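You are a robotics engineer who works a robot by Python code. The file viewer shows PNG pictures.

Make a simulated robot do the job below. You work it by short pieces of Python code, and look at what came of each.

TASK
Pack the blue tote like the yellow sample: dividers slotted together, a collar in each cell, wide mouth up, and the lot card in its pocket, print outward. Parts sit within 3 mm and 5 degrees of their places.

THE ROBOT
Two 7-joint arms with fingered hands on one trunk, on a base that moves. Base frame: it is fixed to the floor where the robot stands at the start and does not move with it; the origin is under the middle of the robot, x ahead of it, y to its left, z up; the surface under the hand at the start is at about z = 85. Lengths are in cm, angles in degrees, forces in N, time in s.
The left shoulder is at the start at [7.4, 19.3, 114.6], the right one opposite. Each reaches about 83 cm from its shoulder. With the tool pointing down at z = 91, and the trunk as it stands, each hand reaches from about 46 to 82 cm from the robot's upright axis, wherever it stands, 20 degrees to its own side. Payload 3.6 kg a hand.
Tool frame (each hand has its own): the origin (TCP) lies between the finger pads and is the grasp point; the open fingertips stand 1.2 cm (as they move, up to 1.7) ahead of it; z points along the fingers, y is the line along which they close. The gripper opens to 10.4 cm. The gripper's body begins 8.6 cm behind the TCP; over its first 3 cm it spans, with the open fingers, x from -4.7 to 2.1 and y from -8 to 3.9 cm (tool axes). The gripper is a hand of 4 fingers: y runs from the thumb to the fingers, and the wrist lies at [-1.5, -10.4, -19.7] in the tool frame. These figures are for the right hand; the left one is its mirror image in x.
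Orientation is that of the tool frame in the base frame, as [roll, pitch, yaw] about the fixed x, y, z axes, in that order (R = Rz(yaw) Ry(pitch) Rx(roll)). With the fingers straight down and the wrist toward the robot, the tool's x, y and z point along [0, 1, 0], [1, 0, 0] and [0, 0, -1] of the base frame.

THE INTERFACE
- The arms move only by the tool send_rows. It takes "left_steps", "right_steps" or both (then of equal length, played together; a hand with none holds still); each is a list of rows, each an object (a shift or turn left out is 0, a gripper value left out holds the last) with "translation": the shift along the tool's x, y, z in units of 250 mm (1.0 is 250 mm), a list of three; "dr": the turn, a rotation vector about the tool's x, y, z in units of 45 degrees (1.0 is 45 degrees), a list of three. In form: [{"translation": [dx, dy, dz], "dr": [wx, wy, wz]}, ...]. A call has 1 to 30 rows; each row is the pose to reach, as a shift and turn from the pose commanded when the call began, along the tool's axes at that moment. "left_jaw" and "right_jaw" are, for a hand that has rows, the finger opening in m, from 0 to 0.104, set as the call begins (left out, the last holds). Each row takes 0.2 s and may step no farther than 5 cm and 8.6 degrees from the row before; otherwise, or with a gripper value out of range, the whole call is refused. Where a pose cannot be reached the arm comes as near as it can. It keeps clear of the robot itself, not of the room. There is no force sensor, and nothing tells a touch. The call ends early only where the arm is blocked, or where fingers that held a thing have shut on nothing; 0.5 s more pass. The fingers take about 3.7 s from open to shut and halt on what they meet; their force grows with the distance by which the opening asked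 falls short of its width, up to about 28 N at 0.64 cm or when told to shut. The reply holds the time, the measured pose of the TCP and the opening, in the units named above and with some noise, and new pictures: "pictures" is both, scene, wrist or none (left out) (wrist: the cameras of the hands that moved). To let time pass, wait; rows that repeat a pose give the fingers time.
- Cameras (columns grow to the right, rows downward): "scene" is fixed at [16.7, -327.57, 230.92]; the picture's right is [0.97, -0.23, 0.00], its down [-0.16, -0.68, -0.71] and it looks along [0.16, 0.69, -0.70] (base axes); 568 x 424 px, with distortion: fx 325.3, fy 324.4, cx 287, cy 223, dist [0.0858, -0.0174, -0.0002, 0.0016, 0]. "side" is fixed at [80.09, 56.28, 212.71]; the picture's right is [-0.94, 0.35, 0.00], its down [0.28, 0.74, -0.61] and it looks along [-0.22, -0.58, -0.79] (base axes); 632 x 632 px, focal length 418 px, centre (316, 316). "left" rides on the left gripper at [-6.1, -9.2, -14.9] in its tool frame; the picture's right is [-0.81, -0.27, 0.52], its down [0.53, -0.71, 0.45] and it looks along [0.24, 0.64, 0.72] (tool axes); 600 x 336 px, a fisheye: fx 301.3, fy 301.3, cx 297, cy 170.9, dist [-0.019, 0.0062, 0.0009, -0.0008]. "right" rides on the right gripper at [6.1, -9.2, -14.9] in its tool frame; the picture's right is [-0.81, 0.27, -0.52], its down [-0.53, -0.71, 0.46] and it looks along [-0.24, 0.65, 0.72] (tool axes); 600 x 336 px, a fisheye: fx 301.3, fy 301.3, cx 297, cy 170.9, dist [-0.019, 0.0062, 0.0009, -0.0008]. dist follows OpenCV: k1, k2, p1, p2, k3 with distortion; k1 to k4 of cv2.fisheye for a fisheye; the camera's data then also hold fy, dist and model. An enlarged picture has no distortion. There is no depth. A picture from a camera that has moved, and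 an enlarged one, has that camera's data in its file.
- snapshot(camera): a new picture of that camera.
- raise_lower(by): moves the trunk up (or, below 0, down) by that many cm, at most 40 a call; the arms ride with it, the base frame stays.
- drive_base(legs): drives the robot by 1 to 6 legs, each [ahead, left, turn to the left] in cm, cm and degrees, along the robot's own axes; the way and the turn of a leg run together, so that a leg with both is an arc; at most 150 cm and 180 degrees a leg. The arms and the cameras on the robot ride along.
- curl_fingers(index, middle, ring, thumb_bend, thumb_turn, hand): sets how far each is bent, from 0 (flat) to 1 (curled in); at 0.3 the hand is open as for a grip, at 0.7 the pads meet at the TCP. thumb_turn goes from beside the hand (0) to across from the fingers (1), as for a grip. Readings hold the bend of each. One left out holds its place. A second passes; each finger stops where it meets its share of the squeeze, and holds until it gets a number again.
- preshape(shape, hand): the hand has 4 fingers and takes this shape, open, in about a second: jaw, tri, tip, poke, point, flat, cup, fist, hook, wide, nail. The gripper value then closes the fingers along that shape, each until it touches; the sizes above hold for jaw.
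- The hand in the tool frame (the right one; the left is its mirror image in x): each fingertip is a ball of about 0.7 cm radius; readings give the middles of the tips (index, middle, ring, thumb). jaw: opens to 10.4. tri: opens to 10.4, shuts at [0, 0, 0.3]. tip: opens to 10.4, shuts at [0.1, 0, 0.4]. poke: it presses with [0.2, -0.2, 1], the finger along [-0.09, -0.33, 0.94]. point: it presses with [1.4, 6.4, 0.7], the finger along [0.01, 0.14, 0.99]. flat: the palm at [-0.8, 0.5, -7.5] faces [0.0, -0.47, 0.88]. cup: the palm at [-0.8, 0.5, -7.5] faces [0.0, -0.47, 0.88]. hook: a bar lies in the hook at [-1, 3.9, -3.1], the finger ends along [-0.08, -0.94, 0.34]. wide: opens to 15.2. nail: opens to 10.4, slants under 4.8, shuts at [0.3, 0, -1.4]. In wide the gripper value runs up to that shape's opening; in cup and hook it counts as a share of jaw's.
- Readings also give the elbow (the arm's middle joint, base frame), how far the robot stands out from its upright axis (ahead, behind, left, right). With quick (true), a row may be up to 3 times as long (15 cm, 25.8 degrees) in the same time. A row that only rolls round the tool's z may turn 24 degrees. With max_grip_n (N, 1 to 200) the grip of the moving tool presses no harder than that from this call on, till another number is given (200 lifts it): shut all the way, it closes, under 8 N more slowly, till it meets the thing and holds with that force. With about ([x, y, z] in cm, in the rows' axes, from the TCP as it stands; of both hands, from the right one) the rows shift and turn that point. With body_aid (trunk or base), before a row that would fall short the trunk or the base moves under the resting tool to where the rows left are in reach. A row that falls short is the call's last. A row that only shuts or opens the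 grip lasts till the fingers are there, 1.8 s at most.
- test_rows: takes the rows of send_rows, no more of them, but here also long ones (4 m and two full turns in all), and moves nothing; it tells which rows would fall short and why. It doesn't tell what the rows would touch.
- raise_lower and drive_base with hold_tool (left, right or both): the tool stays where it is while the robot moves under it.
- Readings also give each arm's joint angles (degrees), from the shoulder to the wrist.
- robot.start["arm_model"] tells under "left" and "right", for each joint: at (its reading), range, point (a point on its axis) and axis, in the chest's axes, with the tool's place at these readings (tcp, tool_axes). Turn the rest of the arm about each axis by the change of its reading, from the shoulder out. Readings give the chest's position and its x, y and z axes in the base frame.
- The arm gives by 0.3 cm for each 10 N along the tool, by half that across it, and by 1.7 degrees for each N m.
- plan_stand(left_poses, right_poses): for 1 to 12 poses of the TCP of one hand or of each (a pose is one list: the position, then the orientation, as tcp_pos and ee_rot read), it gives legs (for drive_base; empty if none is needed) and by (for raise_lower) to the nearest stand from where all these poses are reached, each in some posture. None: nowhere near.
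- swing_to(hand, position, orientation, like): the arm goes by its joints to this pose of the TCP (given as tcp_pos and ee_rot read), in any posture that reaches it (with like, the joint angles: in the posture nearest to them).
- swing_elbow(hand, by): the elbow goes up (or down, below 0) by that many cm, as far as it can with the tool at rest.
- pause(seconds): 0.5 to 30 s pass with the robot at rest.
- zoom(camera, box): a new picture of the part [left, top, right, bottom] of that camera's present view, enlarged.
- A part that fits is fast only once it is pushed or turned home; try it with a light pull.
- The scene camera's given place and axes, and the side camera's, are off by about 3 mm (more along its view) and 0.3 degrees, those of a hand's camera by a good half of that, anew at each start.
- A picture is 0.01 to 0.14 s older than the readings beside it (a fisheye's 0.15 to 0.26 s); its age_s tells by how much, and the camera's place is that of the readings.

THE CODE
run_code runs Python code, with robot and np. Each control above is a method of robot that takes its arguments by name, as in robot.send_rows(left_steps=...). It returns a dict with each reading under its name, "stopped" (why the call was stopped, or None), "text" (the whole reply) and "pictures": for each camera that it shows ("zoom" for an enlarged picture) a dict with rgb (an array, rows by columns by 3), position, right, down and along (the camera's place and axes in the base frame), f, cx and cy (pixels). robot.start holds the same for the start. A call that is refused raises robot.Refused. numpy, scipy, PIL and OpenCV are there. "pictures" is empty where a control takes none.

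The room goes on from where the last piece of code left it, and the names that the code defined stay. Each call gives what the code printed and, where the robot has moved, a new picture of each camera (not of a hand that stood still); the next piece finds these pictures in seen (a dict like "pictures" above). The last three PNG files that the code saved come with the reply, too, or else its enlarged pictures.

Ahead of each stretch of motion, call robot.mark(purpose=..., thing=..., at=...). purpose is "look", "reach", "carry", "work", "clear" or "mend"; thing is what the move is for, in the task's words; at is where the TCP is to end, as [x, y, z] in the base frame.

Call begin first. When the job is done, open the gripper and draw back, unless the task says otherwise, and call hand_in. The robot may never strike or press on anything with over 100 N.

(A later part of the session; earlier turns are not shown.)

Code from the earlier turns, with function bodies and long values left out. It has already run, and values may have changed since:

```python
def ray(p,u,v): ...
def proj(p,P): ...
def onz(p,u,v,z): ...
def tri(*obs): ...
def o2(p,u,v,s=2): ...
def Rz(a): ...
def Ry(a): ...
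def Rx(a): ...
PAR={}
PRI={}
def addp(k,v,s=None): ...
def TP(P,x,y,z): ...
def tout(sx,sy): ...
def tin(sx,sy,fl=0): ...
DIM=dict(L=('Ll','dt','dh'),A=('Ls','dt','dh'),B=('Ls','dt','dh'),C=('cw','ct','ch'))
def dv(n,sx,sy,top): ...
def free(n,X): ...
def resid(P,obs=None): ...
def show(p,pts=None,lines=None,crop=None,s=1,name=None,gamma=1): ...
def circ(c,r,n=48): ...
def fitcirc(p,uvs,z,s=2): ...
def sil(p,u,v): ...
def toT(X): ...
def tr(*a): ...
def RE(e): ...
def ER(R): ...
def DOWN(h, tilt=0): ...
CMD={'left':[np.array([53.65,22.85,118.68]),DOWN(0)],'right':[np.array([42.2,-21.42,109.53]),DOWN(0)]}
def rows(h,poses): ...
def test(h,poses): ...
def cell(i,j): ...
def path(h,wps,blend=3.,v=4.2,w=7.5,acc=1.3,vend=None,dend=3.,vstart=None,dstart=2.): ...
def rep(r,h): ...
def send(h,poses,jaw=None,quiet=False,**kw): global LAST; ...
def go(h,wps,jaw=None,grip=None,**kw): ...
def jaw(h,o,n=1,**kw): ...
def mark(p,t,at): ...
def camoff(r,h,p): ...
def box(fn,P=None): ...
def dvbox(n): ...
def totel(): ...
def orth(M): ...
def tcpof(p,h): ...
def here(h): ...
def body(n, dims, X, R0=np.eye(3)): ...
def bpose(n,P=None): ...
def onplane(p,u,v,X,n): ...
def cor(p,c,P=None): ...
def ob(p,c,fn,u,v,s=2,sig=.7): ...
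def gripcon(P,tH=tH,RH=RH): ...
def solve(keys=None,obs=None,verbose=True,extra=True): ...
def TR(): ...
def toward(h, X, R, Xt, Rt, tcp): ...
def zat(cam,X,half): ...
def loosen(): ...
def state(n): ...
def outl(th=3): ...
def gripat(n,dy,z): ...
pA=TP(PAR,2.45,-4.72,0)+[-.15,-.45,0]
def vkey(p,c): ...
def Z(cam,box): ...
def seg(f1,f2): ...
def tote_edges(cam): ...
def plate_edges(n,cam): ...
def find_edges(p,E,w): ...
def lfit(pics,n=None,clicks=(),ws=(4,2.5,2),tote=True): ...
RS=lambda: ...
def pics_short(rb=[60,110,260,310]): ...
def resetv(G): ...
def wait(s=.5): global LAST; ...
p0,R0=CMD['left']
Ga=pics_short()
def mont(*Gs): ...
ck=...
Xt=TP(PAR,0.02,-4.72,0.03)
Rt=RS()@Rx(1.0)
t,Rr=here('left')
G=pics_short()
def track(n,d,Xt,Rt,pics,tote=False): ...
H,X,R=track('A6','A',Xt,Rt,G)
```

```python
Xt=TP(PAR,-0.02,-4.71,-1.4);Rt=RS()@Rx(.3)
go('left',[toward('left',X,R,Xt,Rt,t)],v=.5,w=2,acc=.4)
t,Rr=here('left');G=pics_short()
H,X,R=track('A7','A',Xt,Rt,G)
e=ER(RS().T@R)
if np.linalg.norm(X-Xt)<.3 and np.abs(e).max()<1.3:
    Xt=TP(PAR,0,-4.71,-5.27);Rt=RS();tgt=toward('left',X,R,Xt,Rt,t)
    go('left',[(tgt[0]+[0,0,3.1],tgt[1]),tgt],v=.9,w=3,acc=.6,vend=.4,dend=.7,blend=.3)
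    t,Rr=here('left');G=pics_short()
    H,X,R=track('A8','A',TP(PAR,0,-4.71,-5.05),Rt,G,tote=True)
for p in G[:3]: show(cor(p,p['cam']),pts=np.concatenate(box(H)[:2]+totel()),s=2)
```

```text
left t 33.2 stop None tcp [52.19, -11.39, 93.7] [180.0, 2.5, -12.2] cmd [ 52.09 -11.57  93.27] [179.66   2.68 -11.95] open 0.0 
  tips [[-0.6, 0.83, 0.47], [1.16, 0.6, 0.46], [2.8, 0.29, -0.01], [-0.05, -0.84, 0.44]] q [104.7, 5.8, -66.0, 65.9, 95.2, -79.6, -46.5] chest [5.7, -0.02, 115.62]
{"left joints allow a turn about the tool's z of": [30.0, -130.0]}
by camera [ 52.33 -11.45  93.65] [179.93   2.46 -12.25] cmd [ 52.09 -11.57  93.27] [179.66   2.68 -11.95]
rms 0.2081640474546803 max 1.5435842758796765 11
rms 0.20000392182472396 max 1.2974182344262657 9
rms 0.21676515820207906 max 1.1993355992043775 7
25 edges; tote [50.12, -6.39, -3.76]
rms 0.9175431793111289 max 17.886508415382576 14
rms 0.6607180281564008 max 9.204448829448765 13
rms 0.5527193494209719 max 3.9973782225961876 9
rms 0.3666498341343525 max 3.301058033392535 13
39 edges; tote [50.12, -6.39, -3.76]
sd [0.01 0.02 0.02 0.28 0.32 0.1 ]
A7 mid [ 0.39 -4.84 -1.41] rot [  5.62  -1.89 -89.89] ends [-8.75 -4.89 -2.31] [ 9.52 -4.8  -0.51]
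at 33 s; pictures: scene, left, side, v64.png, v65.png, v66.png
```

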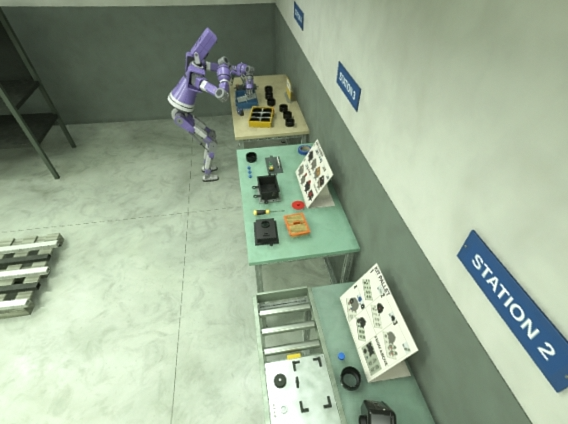

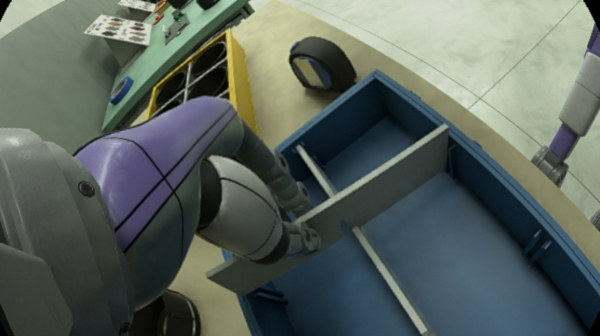

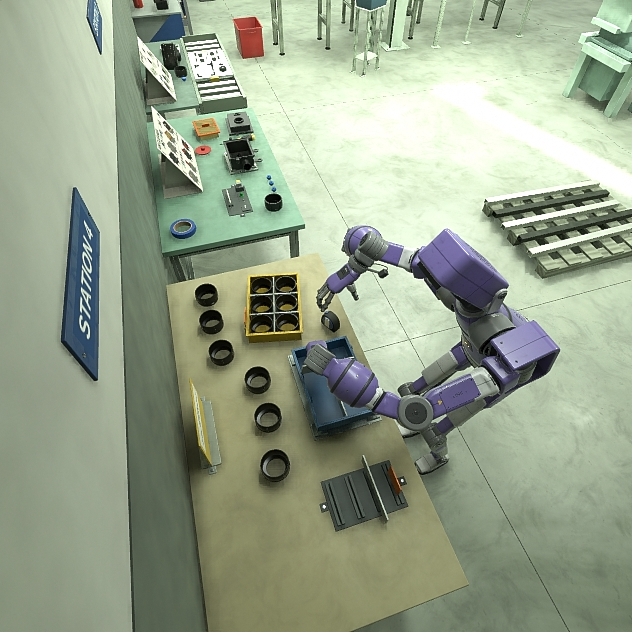

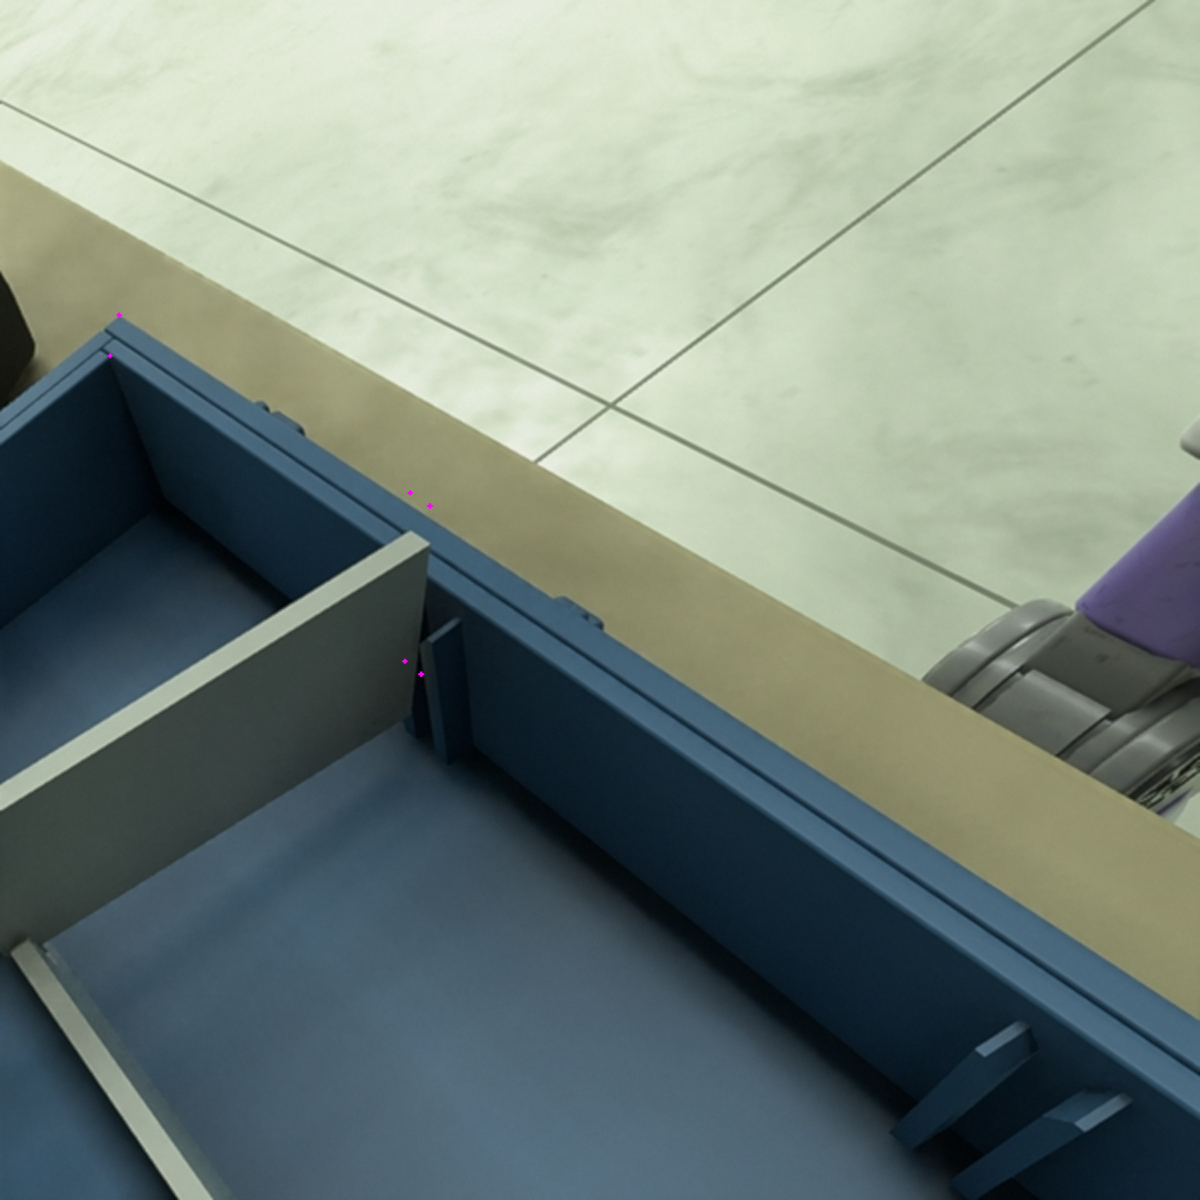

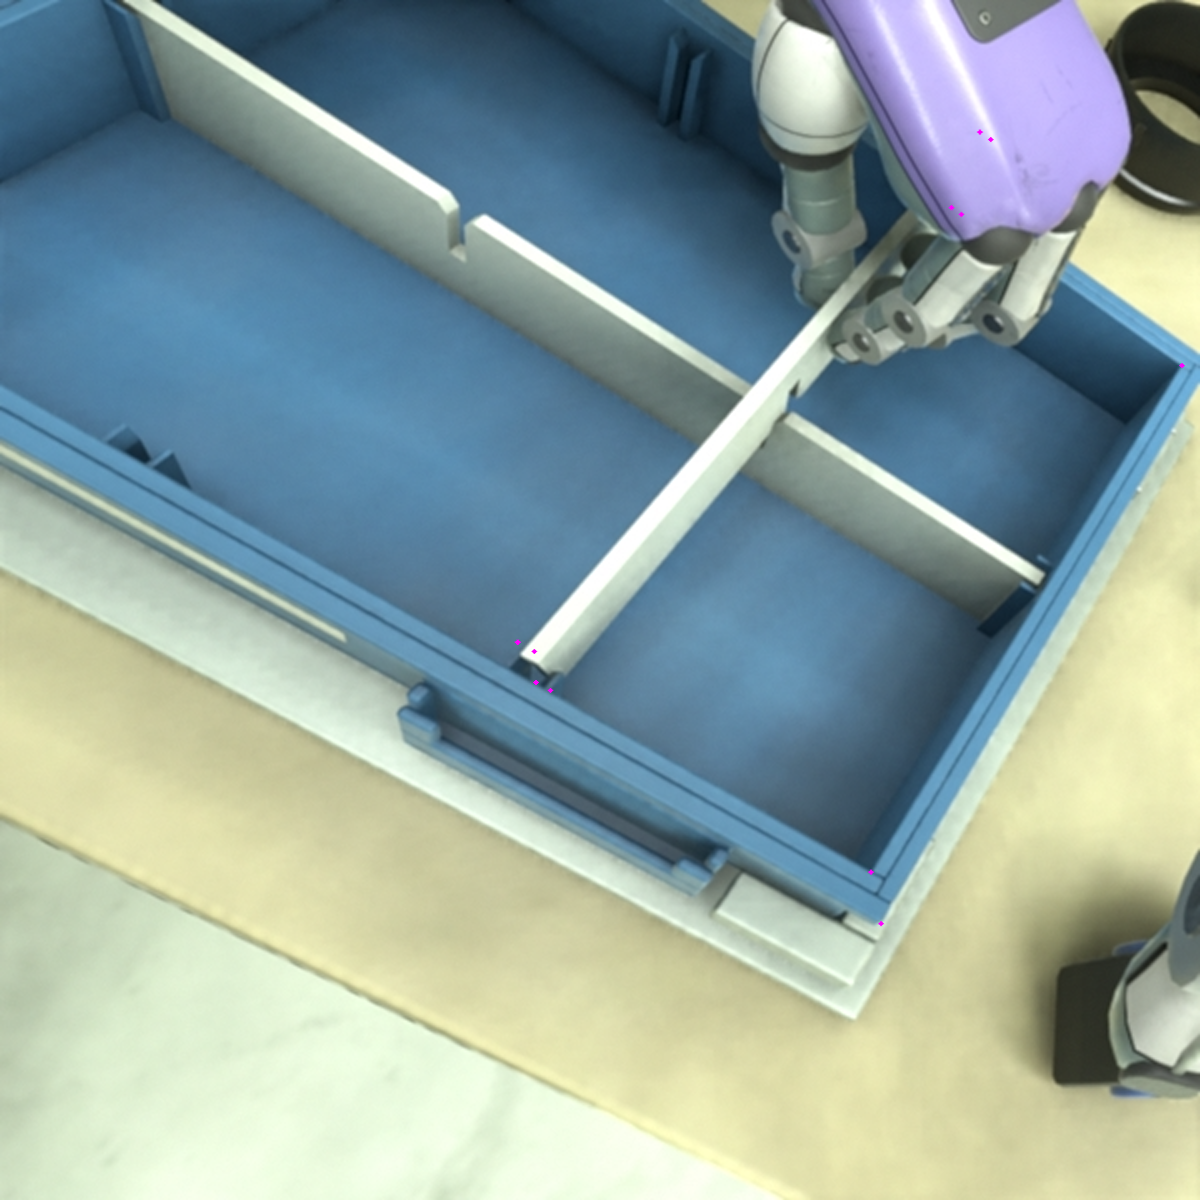

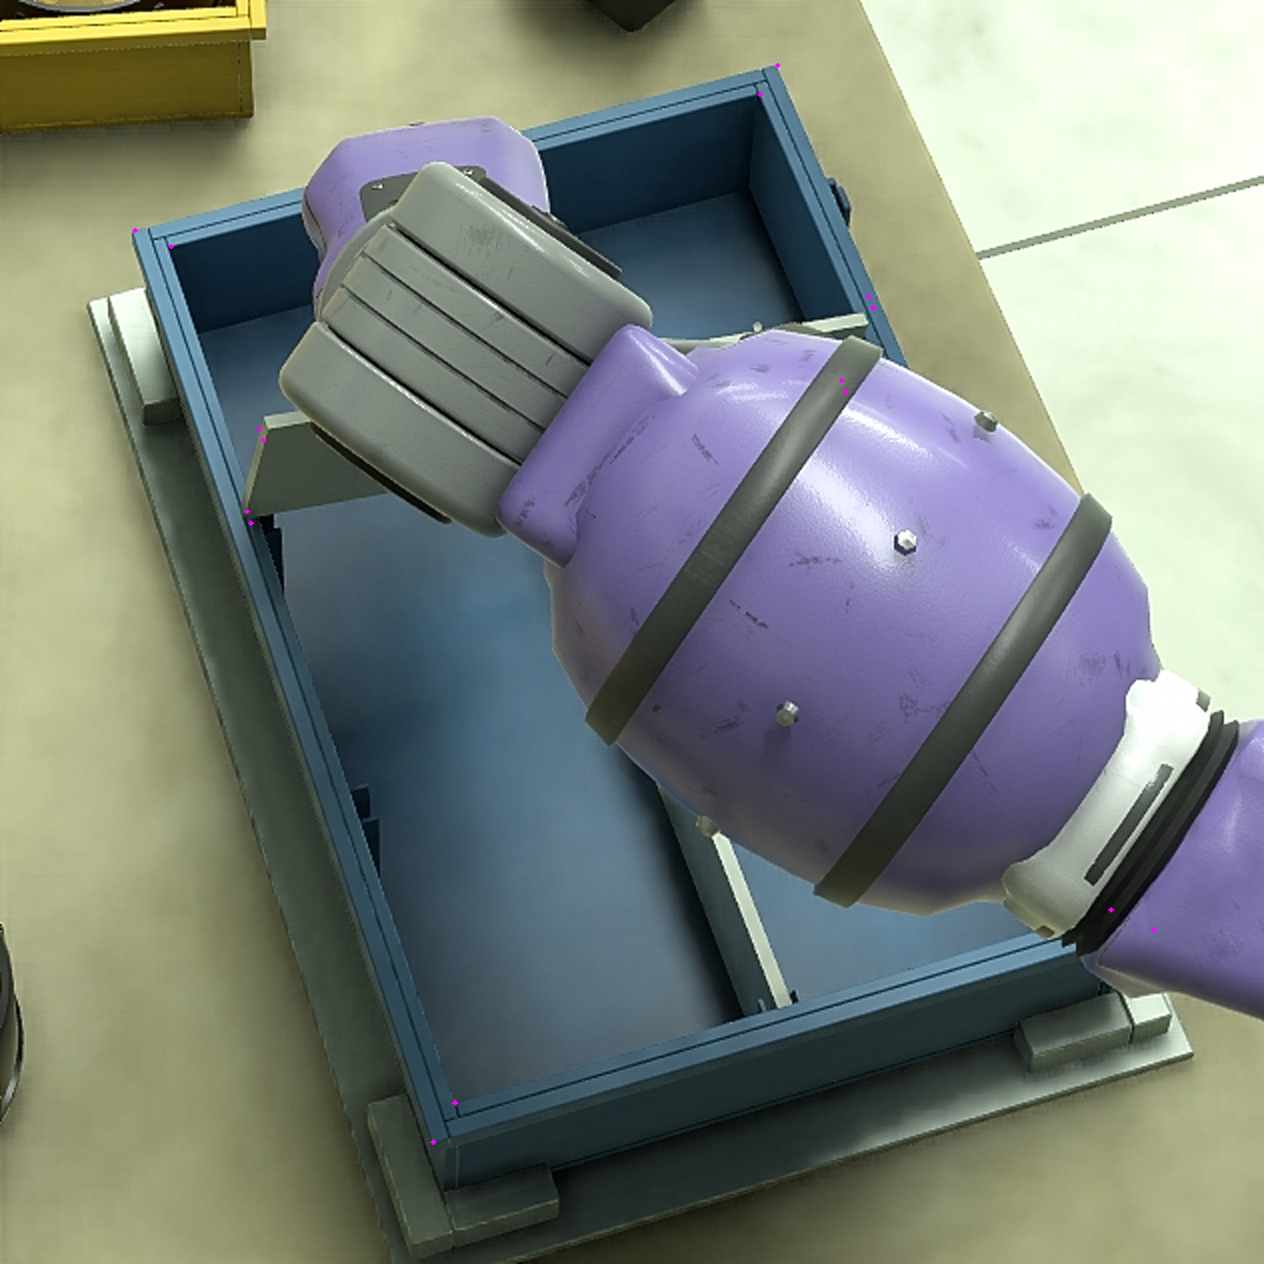

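```python
for i in range(3): PRI.pop(f'A7p{i}');PRI.pop(f'A7w{i}')
ck=[(G[0],H(1,-1,1),410,531),(G[0],H(-1,-1,1),430,545),(G[0],H(-1,-1,0),410,717),
(G[1],H(1,-1,1),536,664),(G[1],H(-1,-1,1),521,654),
(G[2],H(1,-1,1),863,313),(G[2],H(-1,-1,1),868,325),(G[2],H(1,1,1),263,418),(G[2],H(-1,1,1),267,429),(G[2],H(-1,1,0),247,518)]
X,R=lfit(G,'A7',ck,ws=(4,2.5,2),tote=False)
print('pad in plate frame',R.T@(t+Rr@[0,0,.4]-X))
show(cor(G[3],'left'),pts=np.concatenate(box(H)[:2]+totel()),s=2)
p=zat('left',TP(PAR,0,-4.7,0),40);show(p,s=1.5)
p=Z('scene',[232,86,262,110]);show(p,s=2)
```

```text
rms 0.4346407881145306 max 1.1713156923370247 16
A7 mid [ 0.72 -4.72 -1.54] rot [ 10.23  -0.06 -89.46] ends [-8.31 -4.81 -3.17] [ 9.75 -4.63  0.09]
rms 0.3541036247835144 max 4.078894466093027 11
rms 0.2506850329209667 max 3.334703884467999 9
rms 0.2451128518975466 max 3.713755797068085 7
47 edges; tote [50.12, -6.39, -3.76]
sd [0.01 0.01 0.01 0.08 0.1  0.06]
A7 mid [ 0.69 -4.75 -1.61] rot [ 10.11  -0.16 -89.6 ] ends [-8.35 -4.82 -3.23] [ 9.73 -4.68 -0.  ]
pad in plate frame [0.18 2.48 3.5 ]
at 33 s; pictures: v67.png, v68.png, v69.png
```

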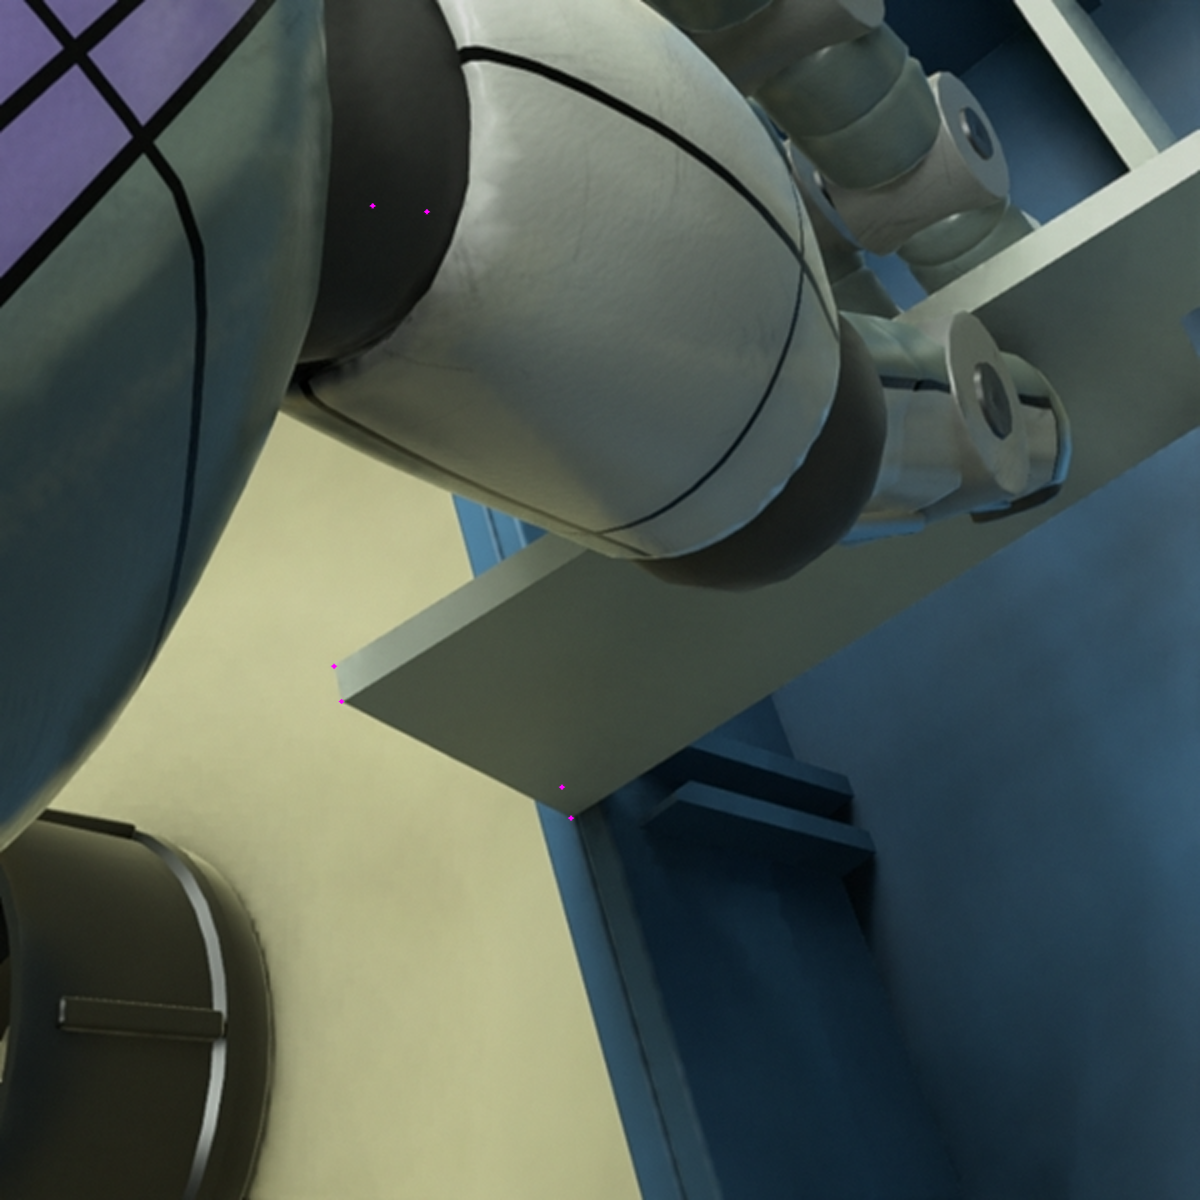

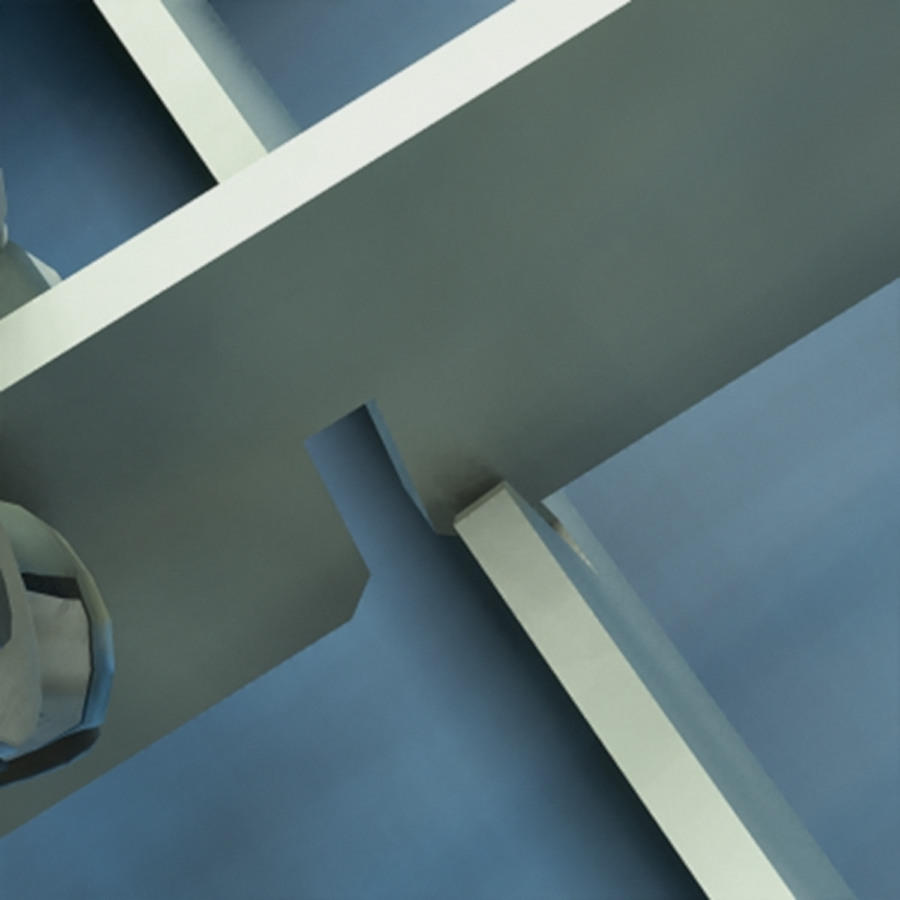

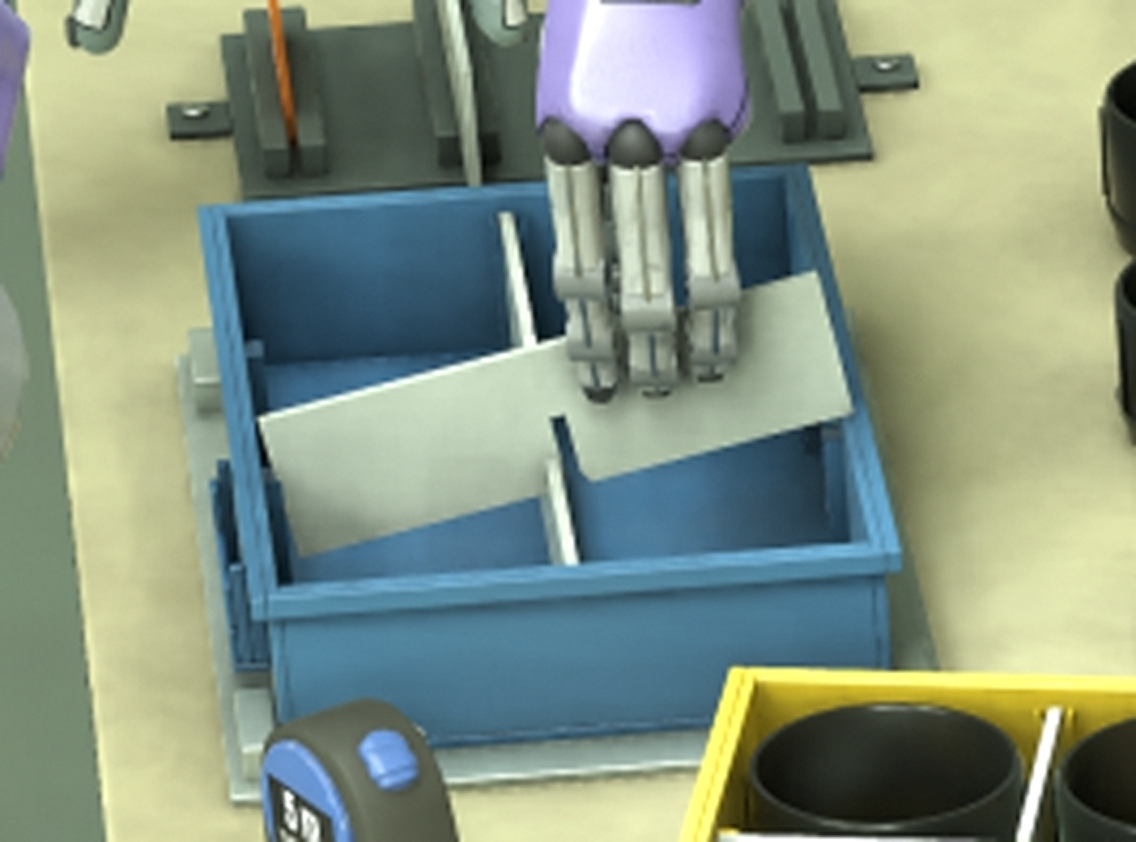

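```python
Xt=TP(PAR,-0.11,-4.71,-0.3);Rt=RS()@Rx(2.6)
tgt=toward('left',X,R,Xt,Rt,t);fin=toward('left',X,R,TP(PAR,0,-4.71,-5.2),RS(),t)
r=robot.test_rows(left_steps=rows('left',[tgt,fin]));print(r['text']);assert 'every row' in r['text']
mark('mend','short divider',tgt[0])
go('left',[tgt],v=.6,w=2,acc=.35)
t,Rr=here('left');G=pics_short()
H,X,R=track('A8','A',Xt,Rt,G)
for p in G[1:]: show(cor(p,p['cam']),pts=np.concatenate(box(H)[:2]+totel()),s=2)
```

```text
every row is in reach
left fingertips at the last pose, as now bent (base frame): [[51.3, -11.9, 89.2], [53.1, -12.1, 88.9], [54.7, -12.2, 88.9], [52.2, -10.5, 89.1]]
left t 34.8 stop None tcp [51.98, -11.21, 94.48] [178.6, 10.0, -12.3] cmd [ 51.83 -11.54  94.31] [178.68  10.14 -12.48] open 0.0 
  tips [[-0.6, 0.83, 0.47], [1.16, 0.6, 0.46], [2.8, 0.29, -0.01], [-0.05, -0.84, 0.44]] q [106.0, 2.2, -64.2, 56.5, 99.9, -85.3, -48.2] chest [5.73, -0.02, 115.62]
{"left joints allow a turn about the tool's z of": [20.0, -130.0]}
by camera [ 52.01 -11.24  94.64] [178.63   9.93 -12.48] cmd [ 51.83 -11.54  94.31] [178.68  10.14 -12.48]
rms 0.17528670807797828 max 0.9196762849083302 10
rms 0.18810413661439745 max 2.4002743327436087 4
rms 0.17256937488595916 max 0.944375529662081 7
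22 edges; tote [50.12, -6.39, -3.76]
rms 0.7442654761350082 max 15.733638669032352 13
rms 0.2785009192957072 max 4.807066770927652 11
rms 0.26497356766362906 max 6.45917146662133 11
rms 0.1932608380587783 max 1.792152698345548 6
44 edges; tote [50.12, -6.39, -3.76]
sd [0.01 0.01 0.03 0.15 0.11 0.07]
A8 mid [-0.01 -4.74 -0.38] rot [  3.87  -0.32 -89.66] ends [-9.16 -4.79 -1.  ] [ 9.15 -4.68  0.24]
at 35 s; pictures: scene, left, side, v70.png, v71.png, v72.png
```

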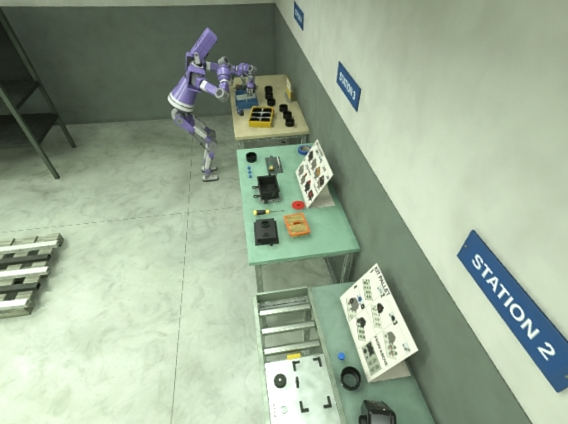

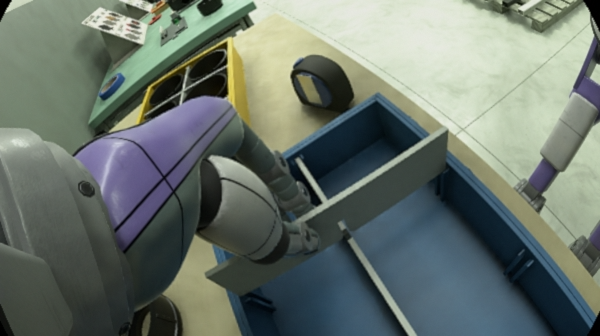

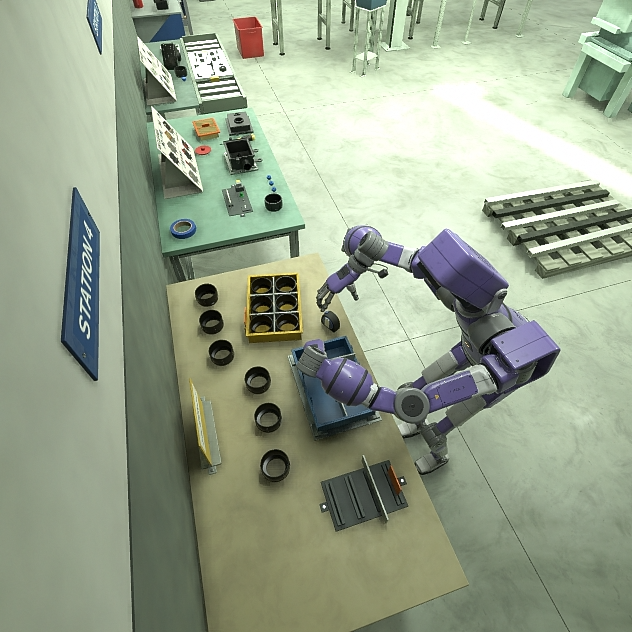

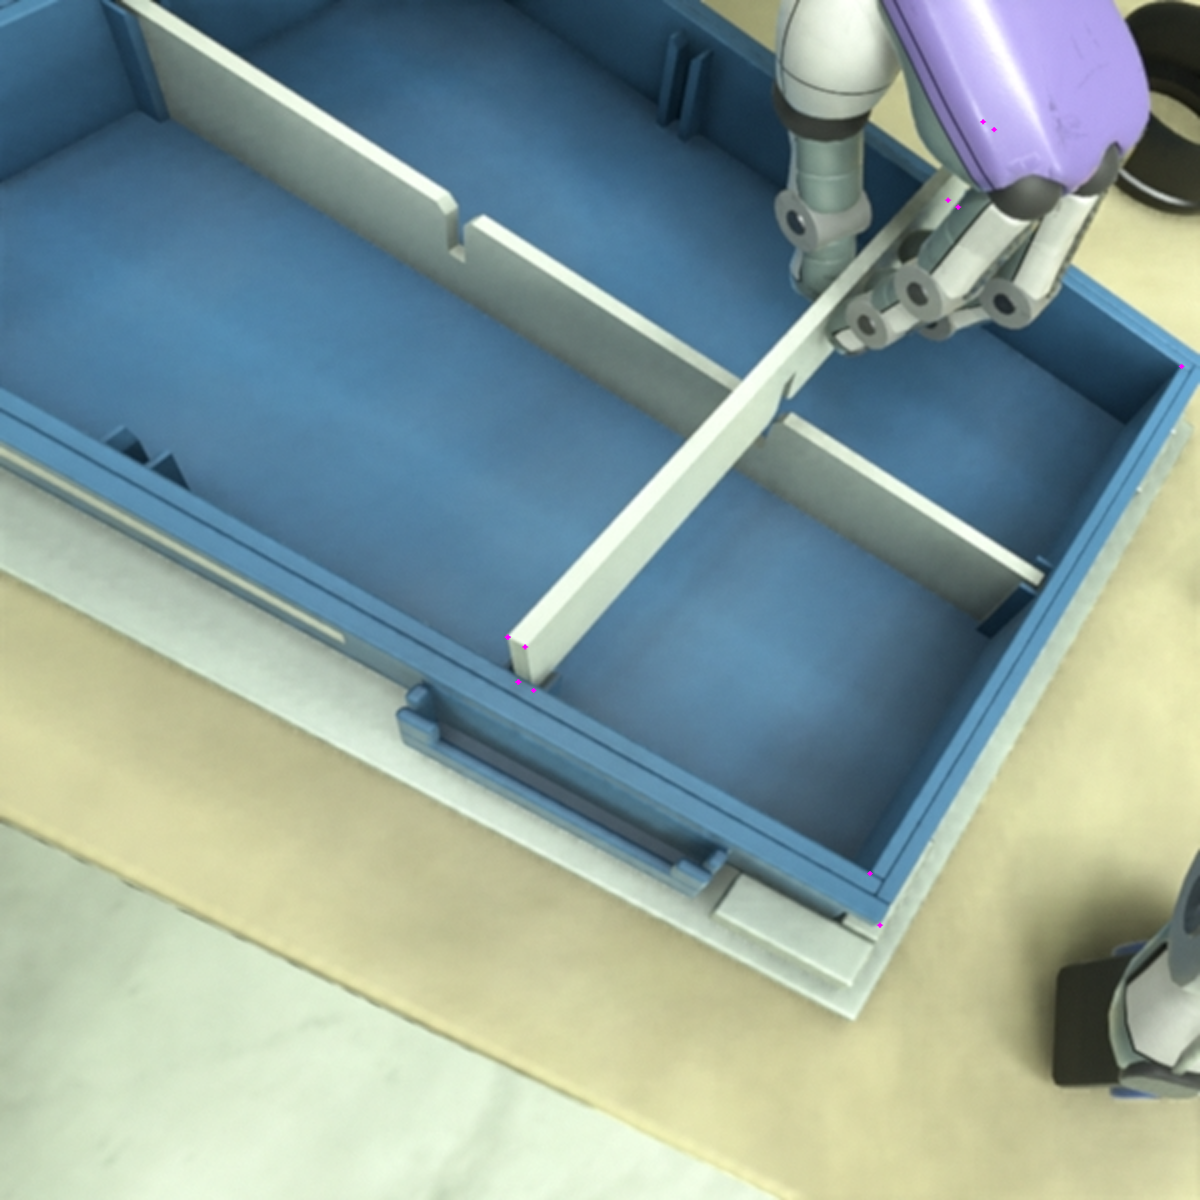

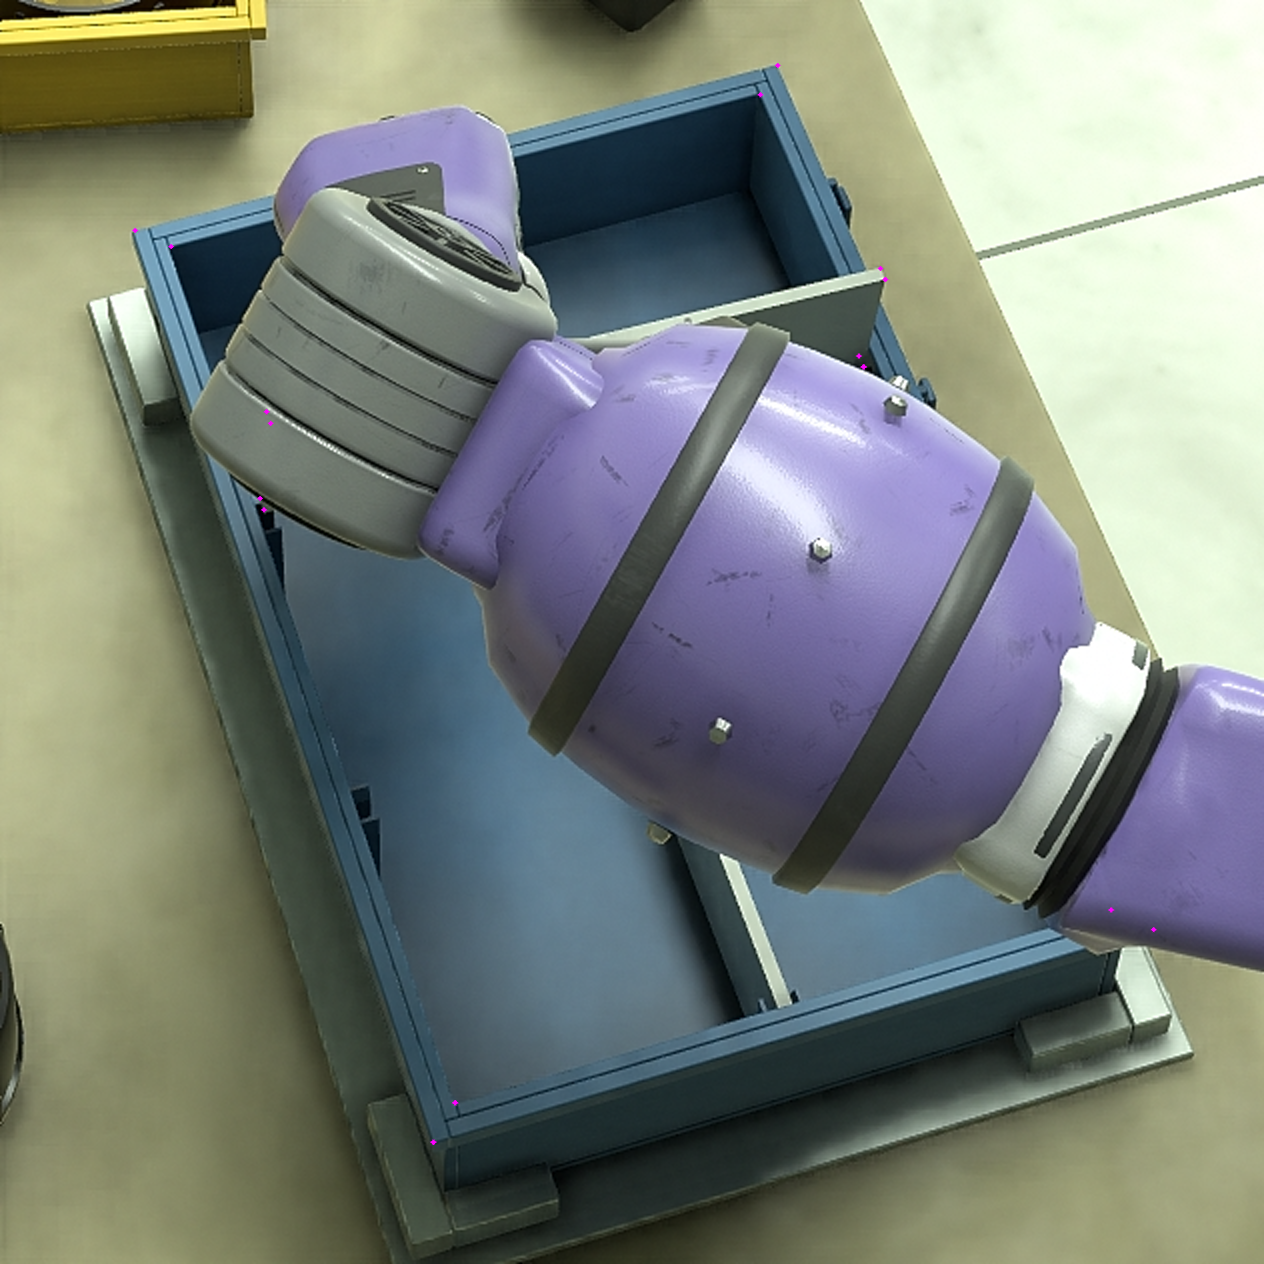

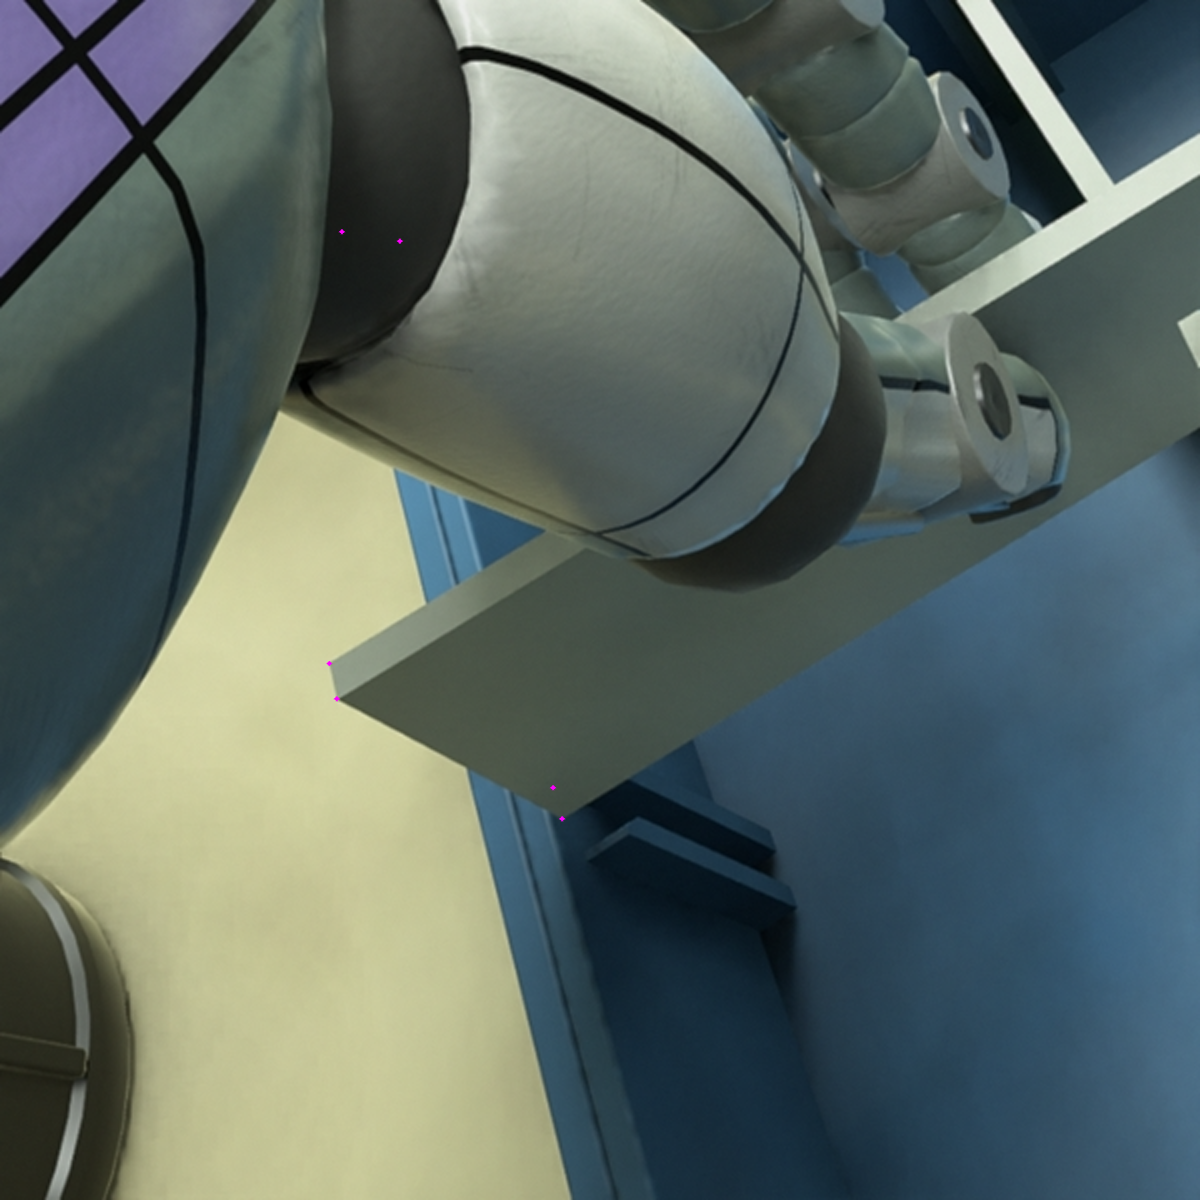

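```python
Xt=TP(PAR,-0.1,-4.72,-1.15);Rt=RS()@Rx(.2)
mark('work','short divider',[*pA[:2],89.6])
go('left',[toward('left',X,R,Xt,Rt,t)],v=.5,w=1.6,acc=.35)
t,Rr=here('left');G=pics_short()
H,X,R=track('A9','A',Xt,Rt,G)
e=ER(RS().T@R)
if np.linalg.norm(X-Xt)<.3 and np.abs(e).max()<1.8:
    Xt=TP(PAR,-.03,-4.72,-5.3);Rt=RS();tgt=toward('left',X,R,Xt,Rt,t)
    go('left',[(tgt[0]+[0,0,3.2],tgt[1]),tgt],v=.9,w=3,acc=.6,vend=.4,dend=.7,blend=.3)
    t,Rr=here('left');G=pics_short()
    H,X,R=track('A10','A',TP(PAR,0,-4.71,-5.05),Rt,G,tote=True)
for p in G[:2]+G[3:]: show(cor(p,p['cam']),pts=np.concatenate(box(H)[:2]+totel()),s=2)
```

```text
left t 36.2 stop None tcp [52.2, -11.22, 93.45] [178.7, 13.7, -12.8] cmd [ 51.99 -11.57  93.39] [178.41  13.81 -12.88] open 0.0 
  tips [[-0.6, 0.83, 0.47], [1.16, 0.6, 0.46], [2.8, 0.29, -0.01], [-0.05, -0.84, 0.44]] q [106.4, -1.3, -64.1, 47.7, 101.2, -88.3, -51.7] chest [5.73, -0.02, 115.62]
{"left joints allow a turn about the tool's z of": [10.0, -130.0]}
by camera [ 52.33 -11.21  93.48] [178.66  13.78 -12.94] cmd [ 51.99 -11.57  93.39] [178.41  13.81 -12.88]
rms 0.3101447812599145 max 1.8490006540840858 10
rms 0.3071592268821118 max 1.8144368465060465 5
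rms 0.2967562552144997 max 1.0999438818457392 8
25 edges; tote [50.12, -6.39, -3.76]
rms 0.5337179402253627 max 14.647802629438363 13
rms 0.29611161750844817 max 3.0123042915247273 10
rms 0.29176718620570297 max 3.091948997884741 9
rms 0.2856469027615338 max 2.3865111041641467 8
46 edges; tote [50.12, -6.39, -3.76]
sd [0.01 0.01 0.01 0.11 0.1  0.07]
A9 mid [-0.11 -4.75 -1.19] rot [ -1.43  -1.06 -89.77] ends [-9.29 -4.79 -0.96] [ 9.07 -4.72 -1.41]
left t 38.1 stop None tcp [52.13, -11.39, 89.66] [179.6, 12.6, -12.7] cmd [ 51.98 -11.61  89.34] [179.72  12.57 -12.8 ] open 0.0 
  tips [[-0.56, 0.67, 0.59], [1.16, 0.6, 0.46], [2.8, 0.29, -0.01], [0.09, -0.8, 0.39]] q [103.6, -0.8, -67.6, 48.4, 100.5, -84.1, -53.8] chest [5.71, -0.01, 115.65]
{"left joints allow a turn about the tool's z of": [10.0, -130.0]}
by camera [ 52.1  -11.29  89.7 ] [179.61  12.63 -12.59] cmd [ 51.98 -11.61  89.34] [179.72  12.57 -12.8 ]
rms 0.21768985037091093 max 2.606198045280084 17
rms 0.230787059825489 max 3.0323867953035735 8
rms 0.23307251641891658 max 3.0827092738330406 6
26 edges; tote [50.03, -6.4, -3.74]
rms 0.6426934400210401 max 13.167537488847485 13
rms 0.40735652593737504 max 4.670254625655758 10
rms 0.3703184706014812 max 3.920084837075387 12
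rms 0.30072272214481377 max 6.8243757297601135 11
40 edges; tote [50.04, -6.39, -3.77]
sd [0.02 0.02 0.03 0.21 0.13 0.13]
A10 mid [ 0.08 -4.8  -4.97] rot [  0.64  -0.51 -89.75] ends [-9.1  -4.84 -5.07] [ 9.26 -4.76 -4.86]
at 38 s; pictures: scene, left, side, v73.png, v74.png, v75.png
```

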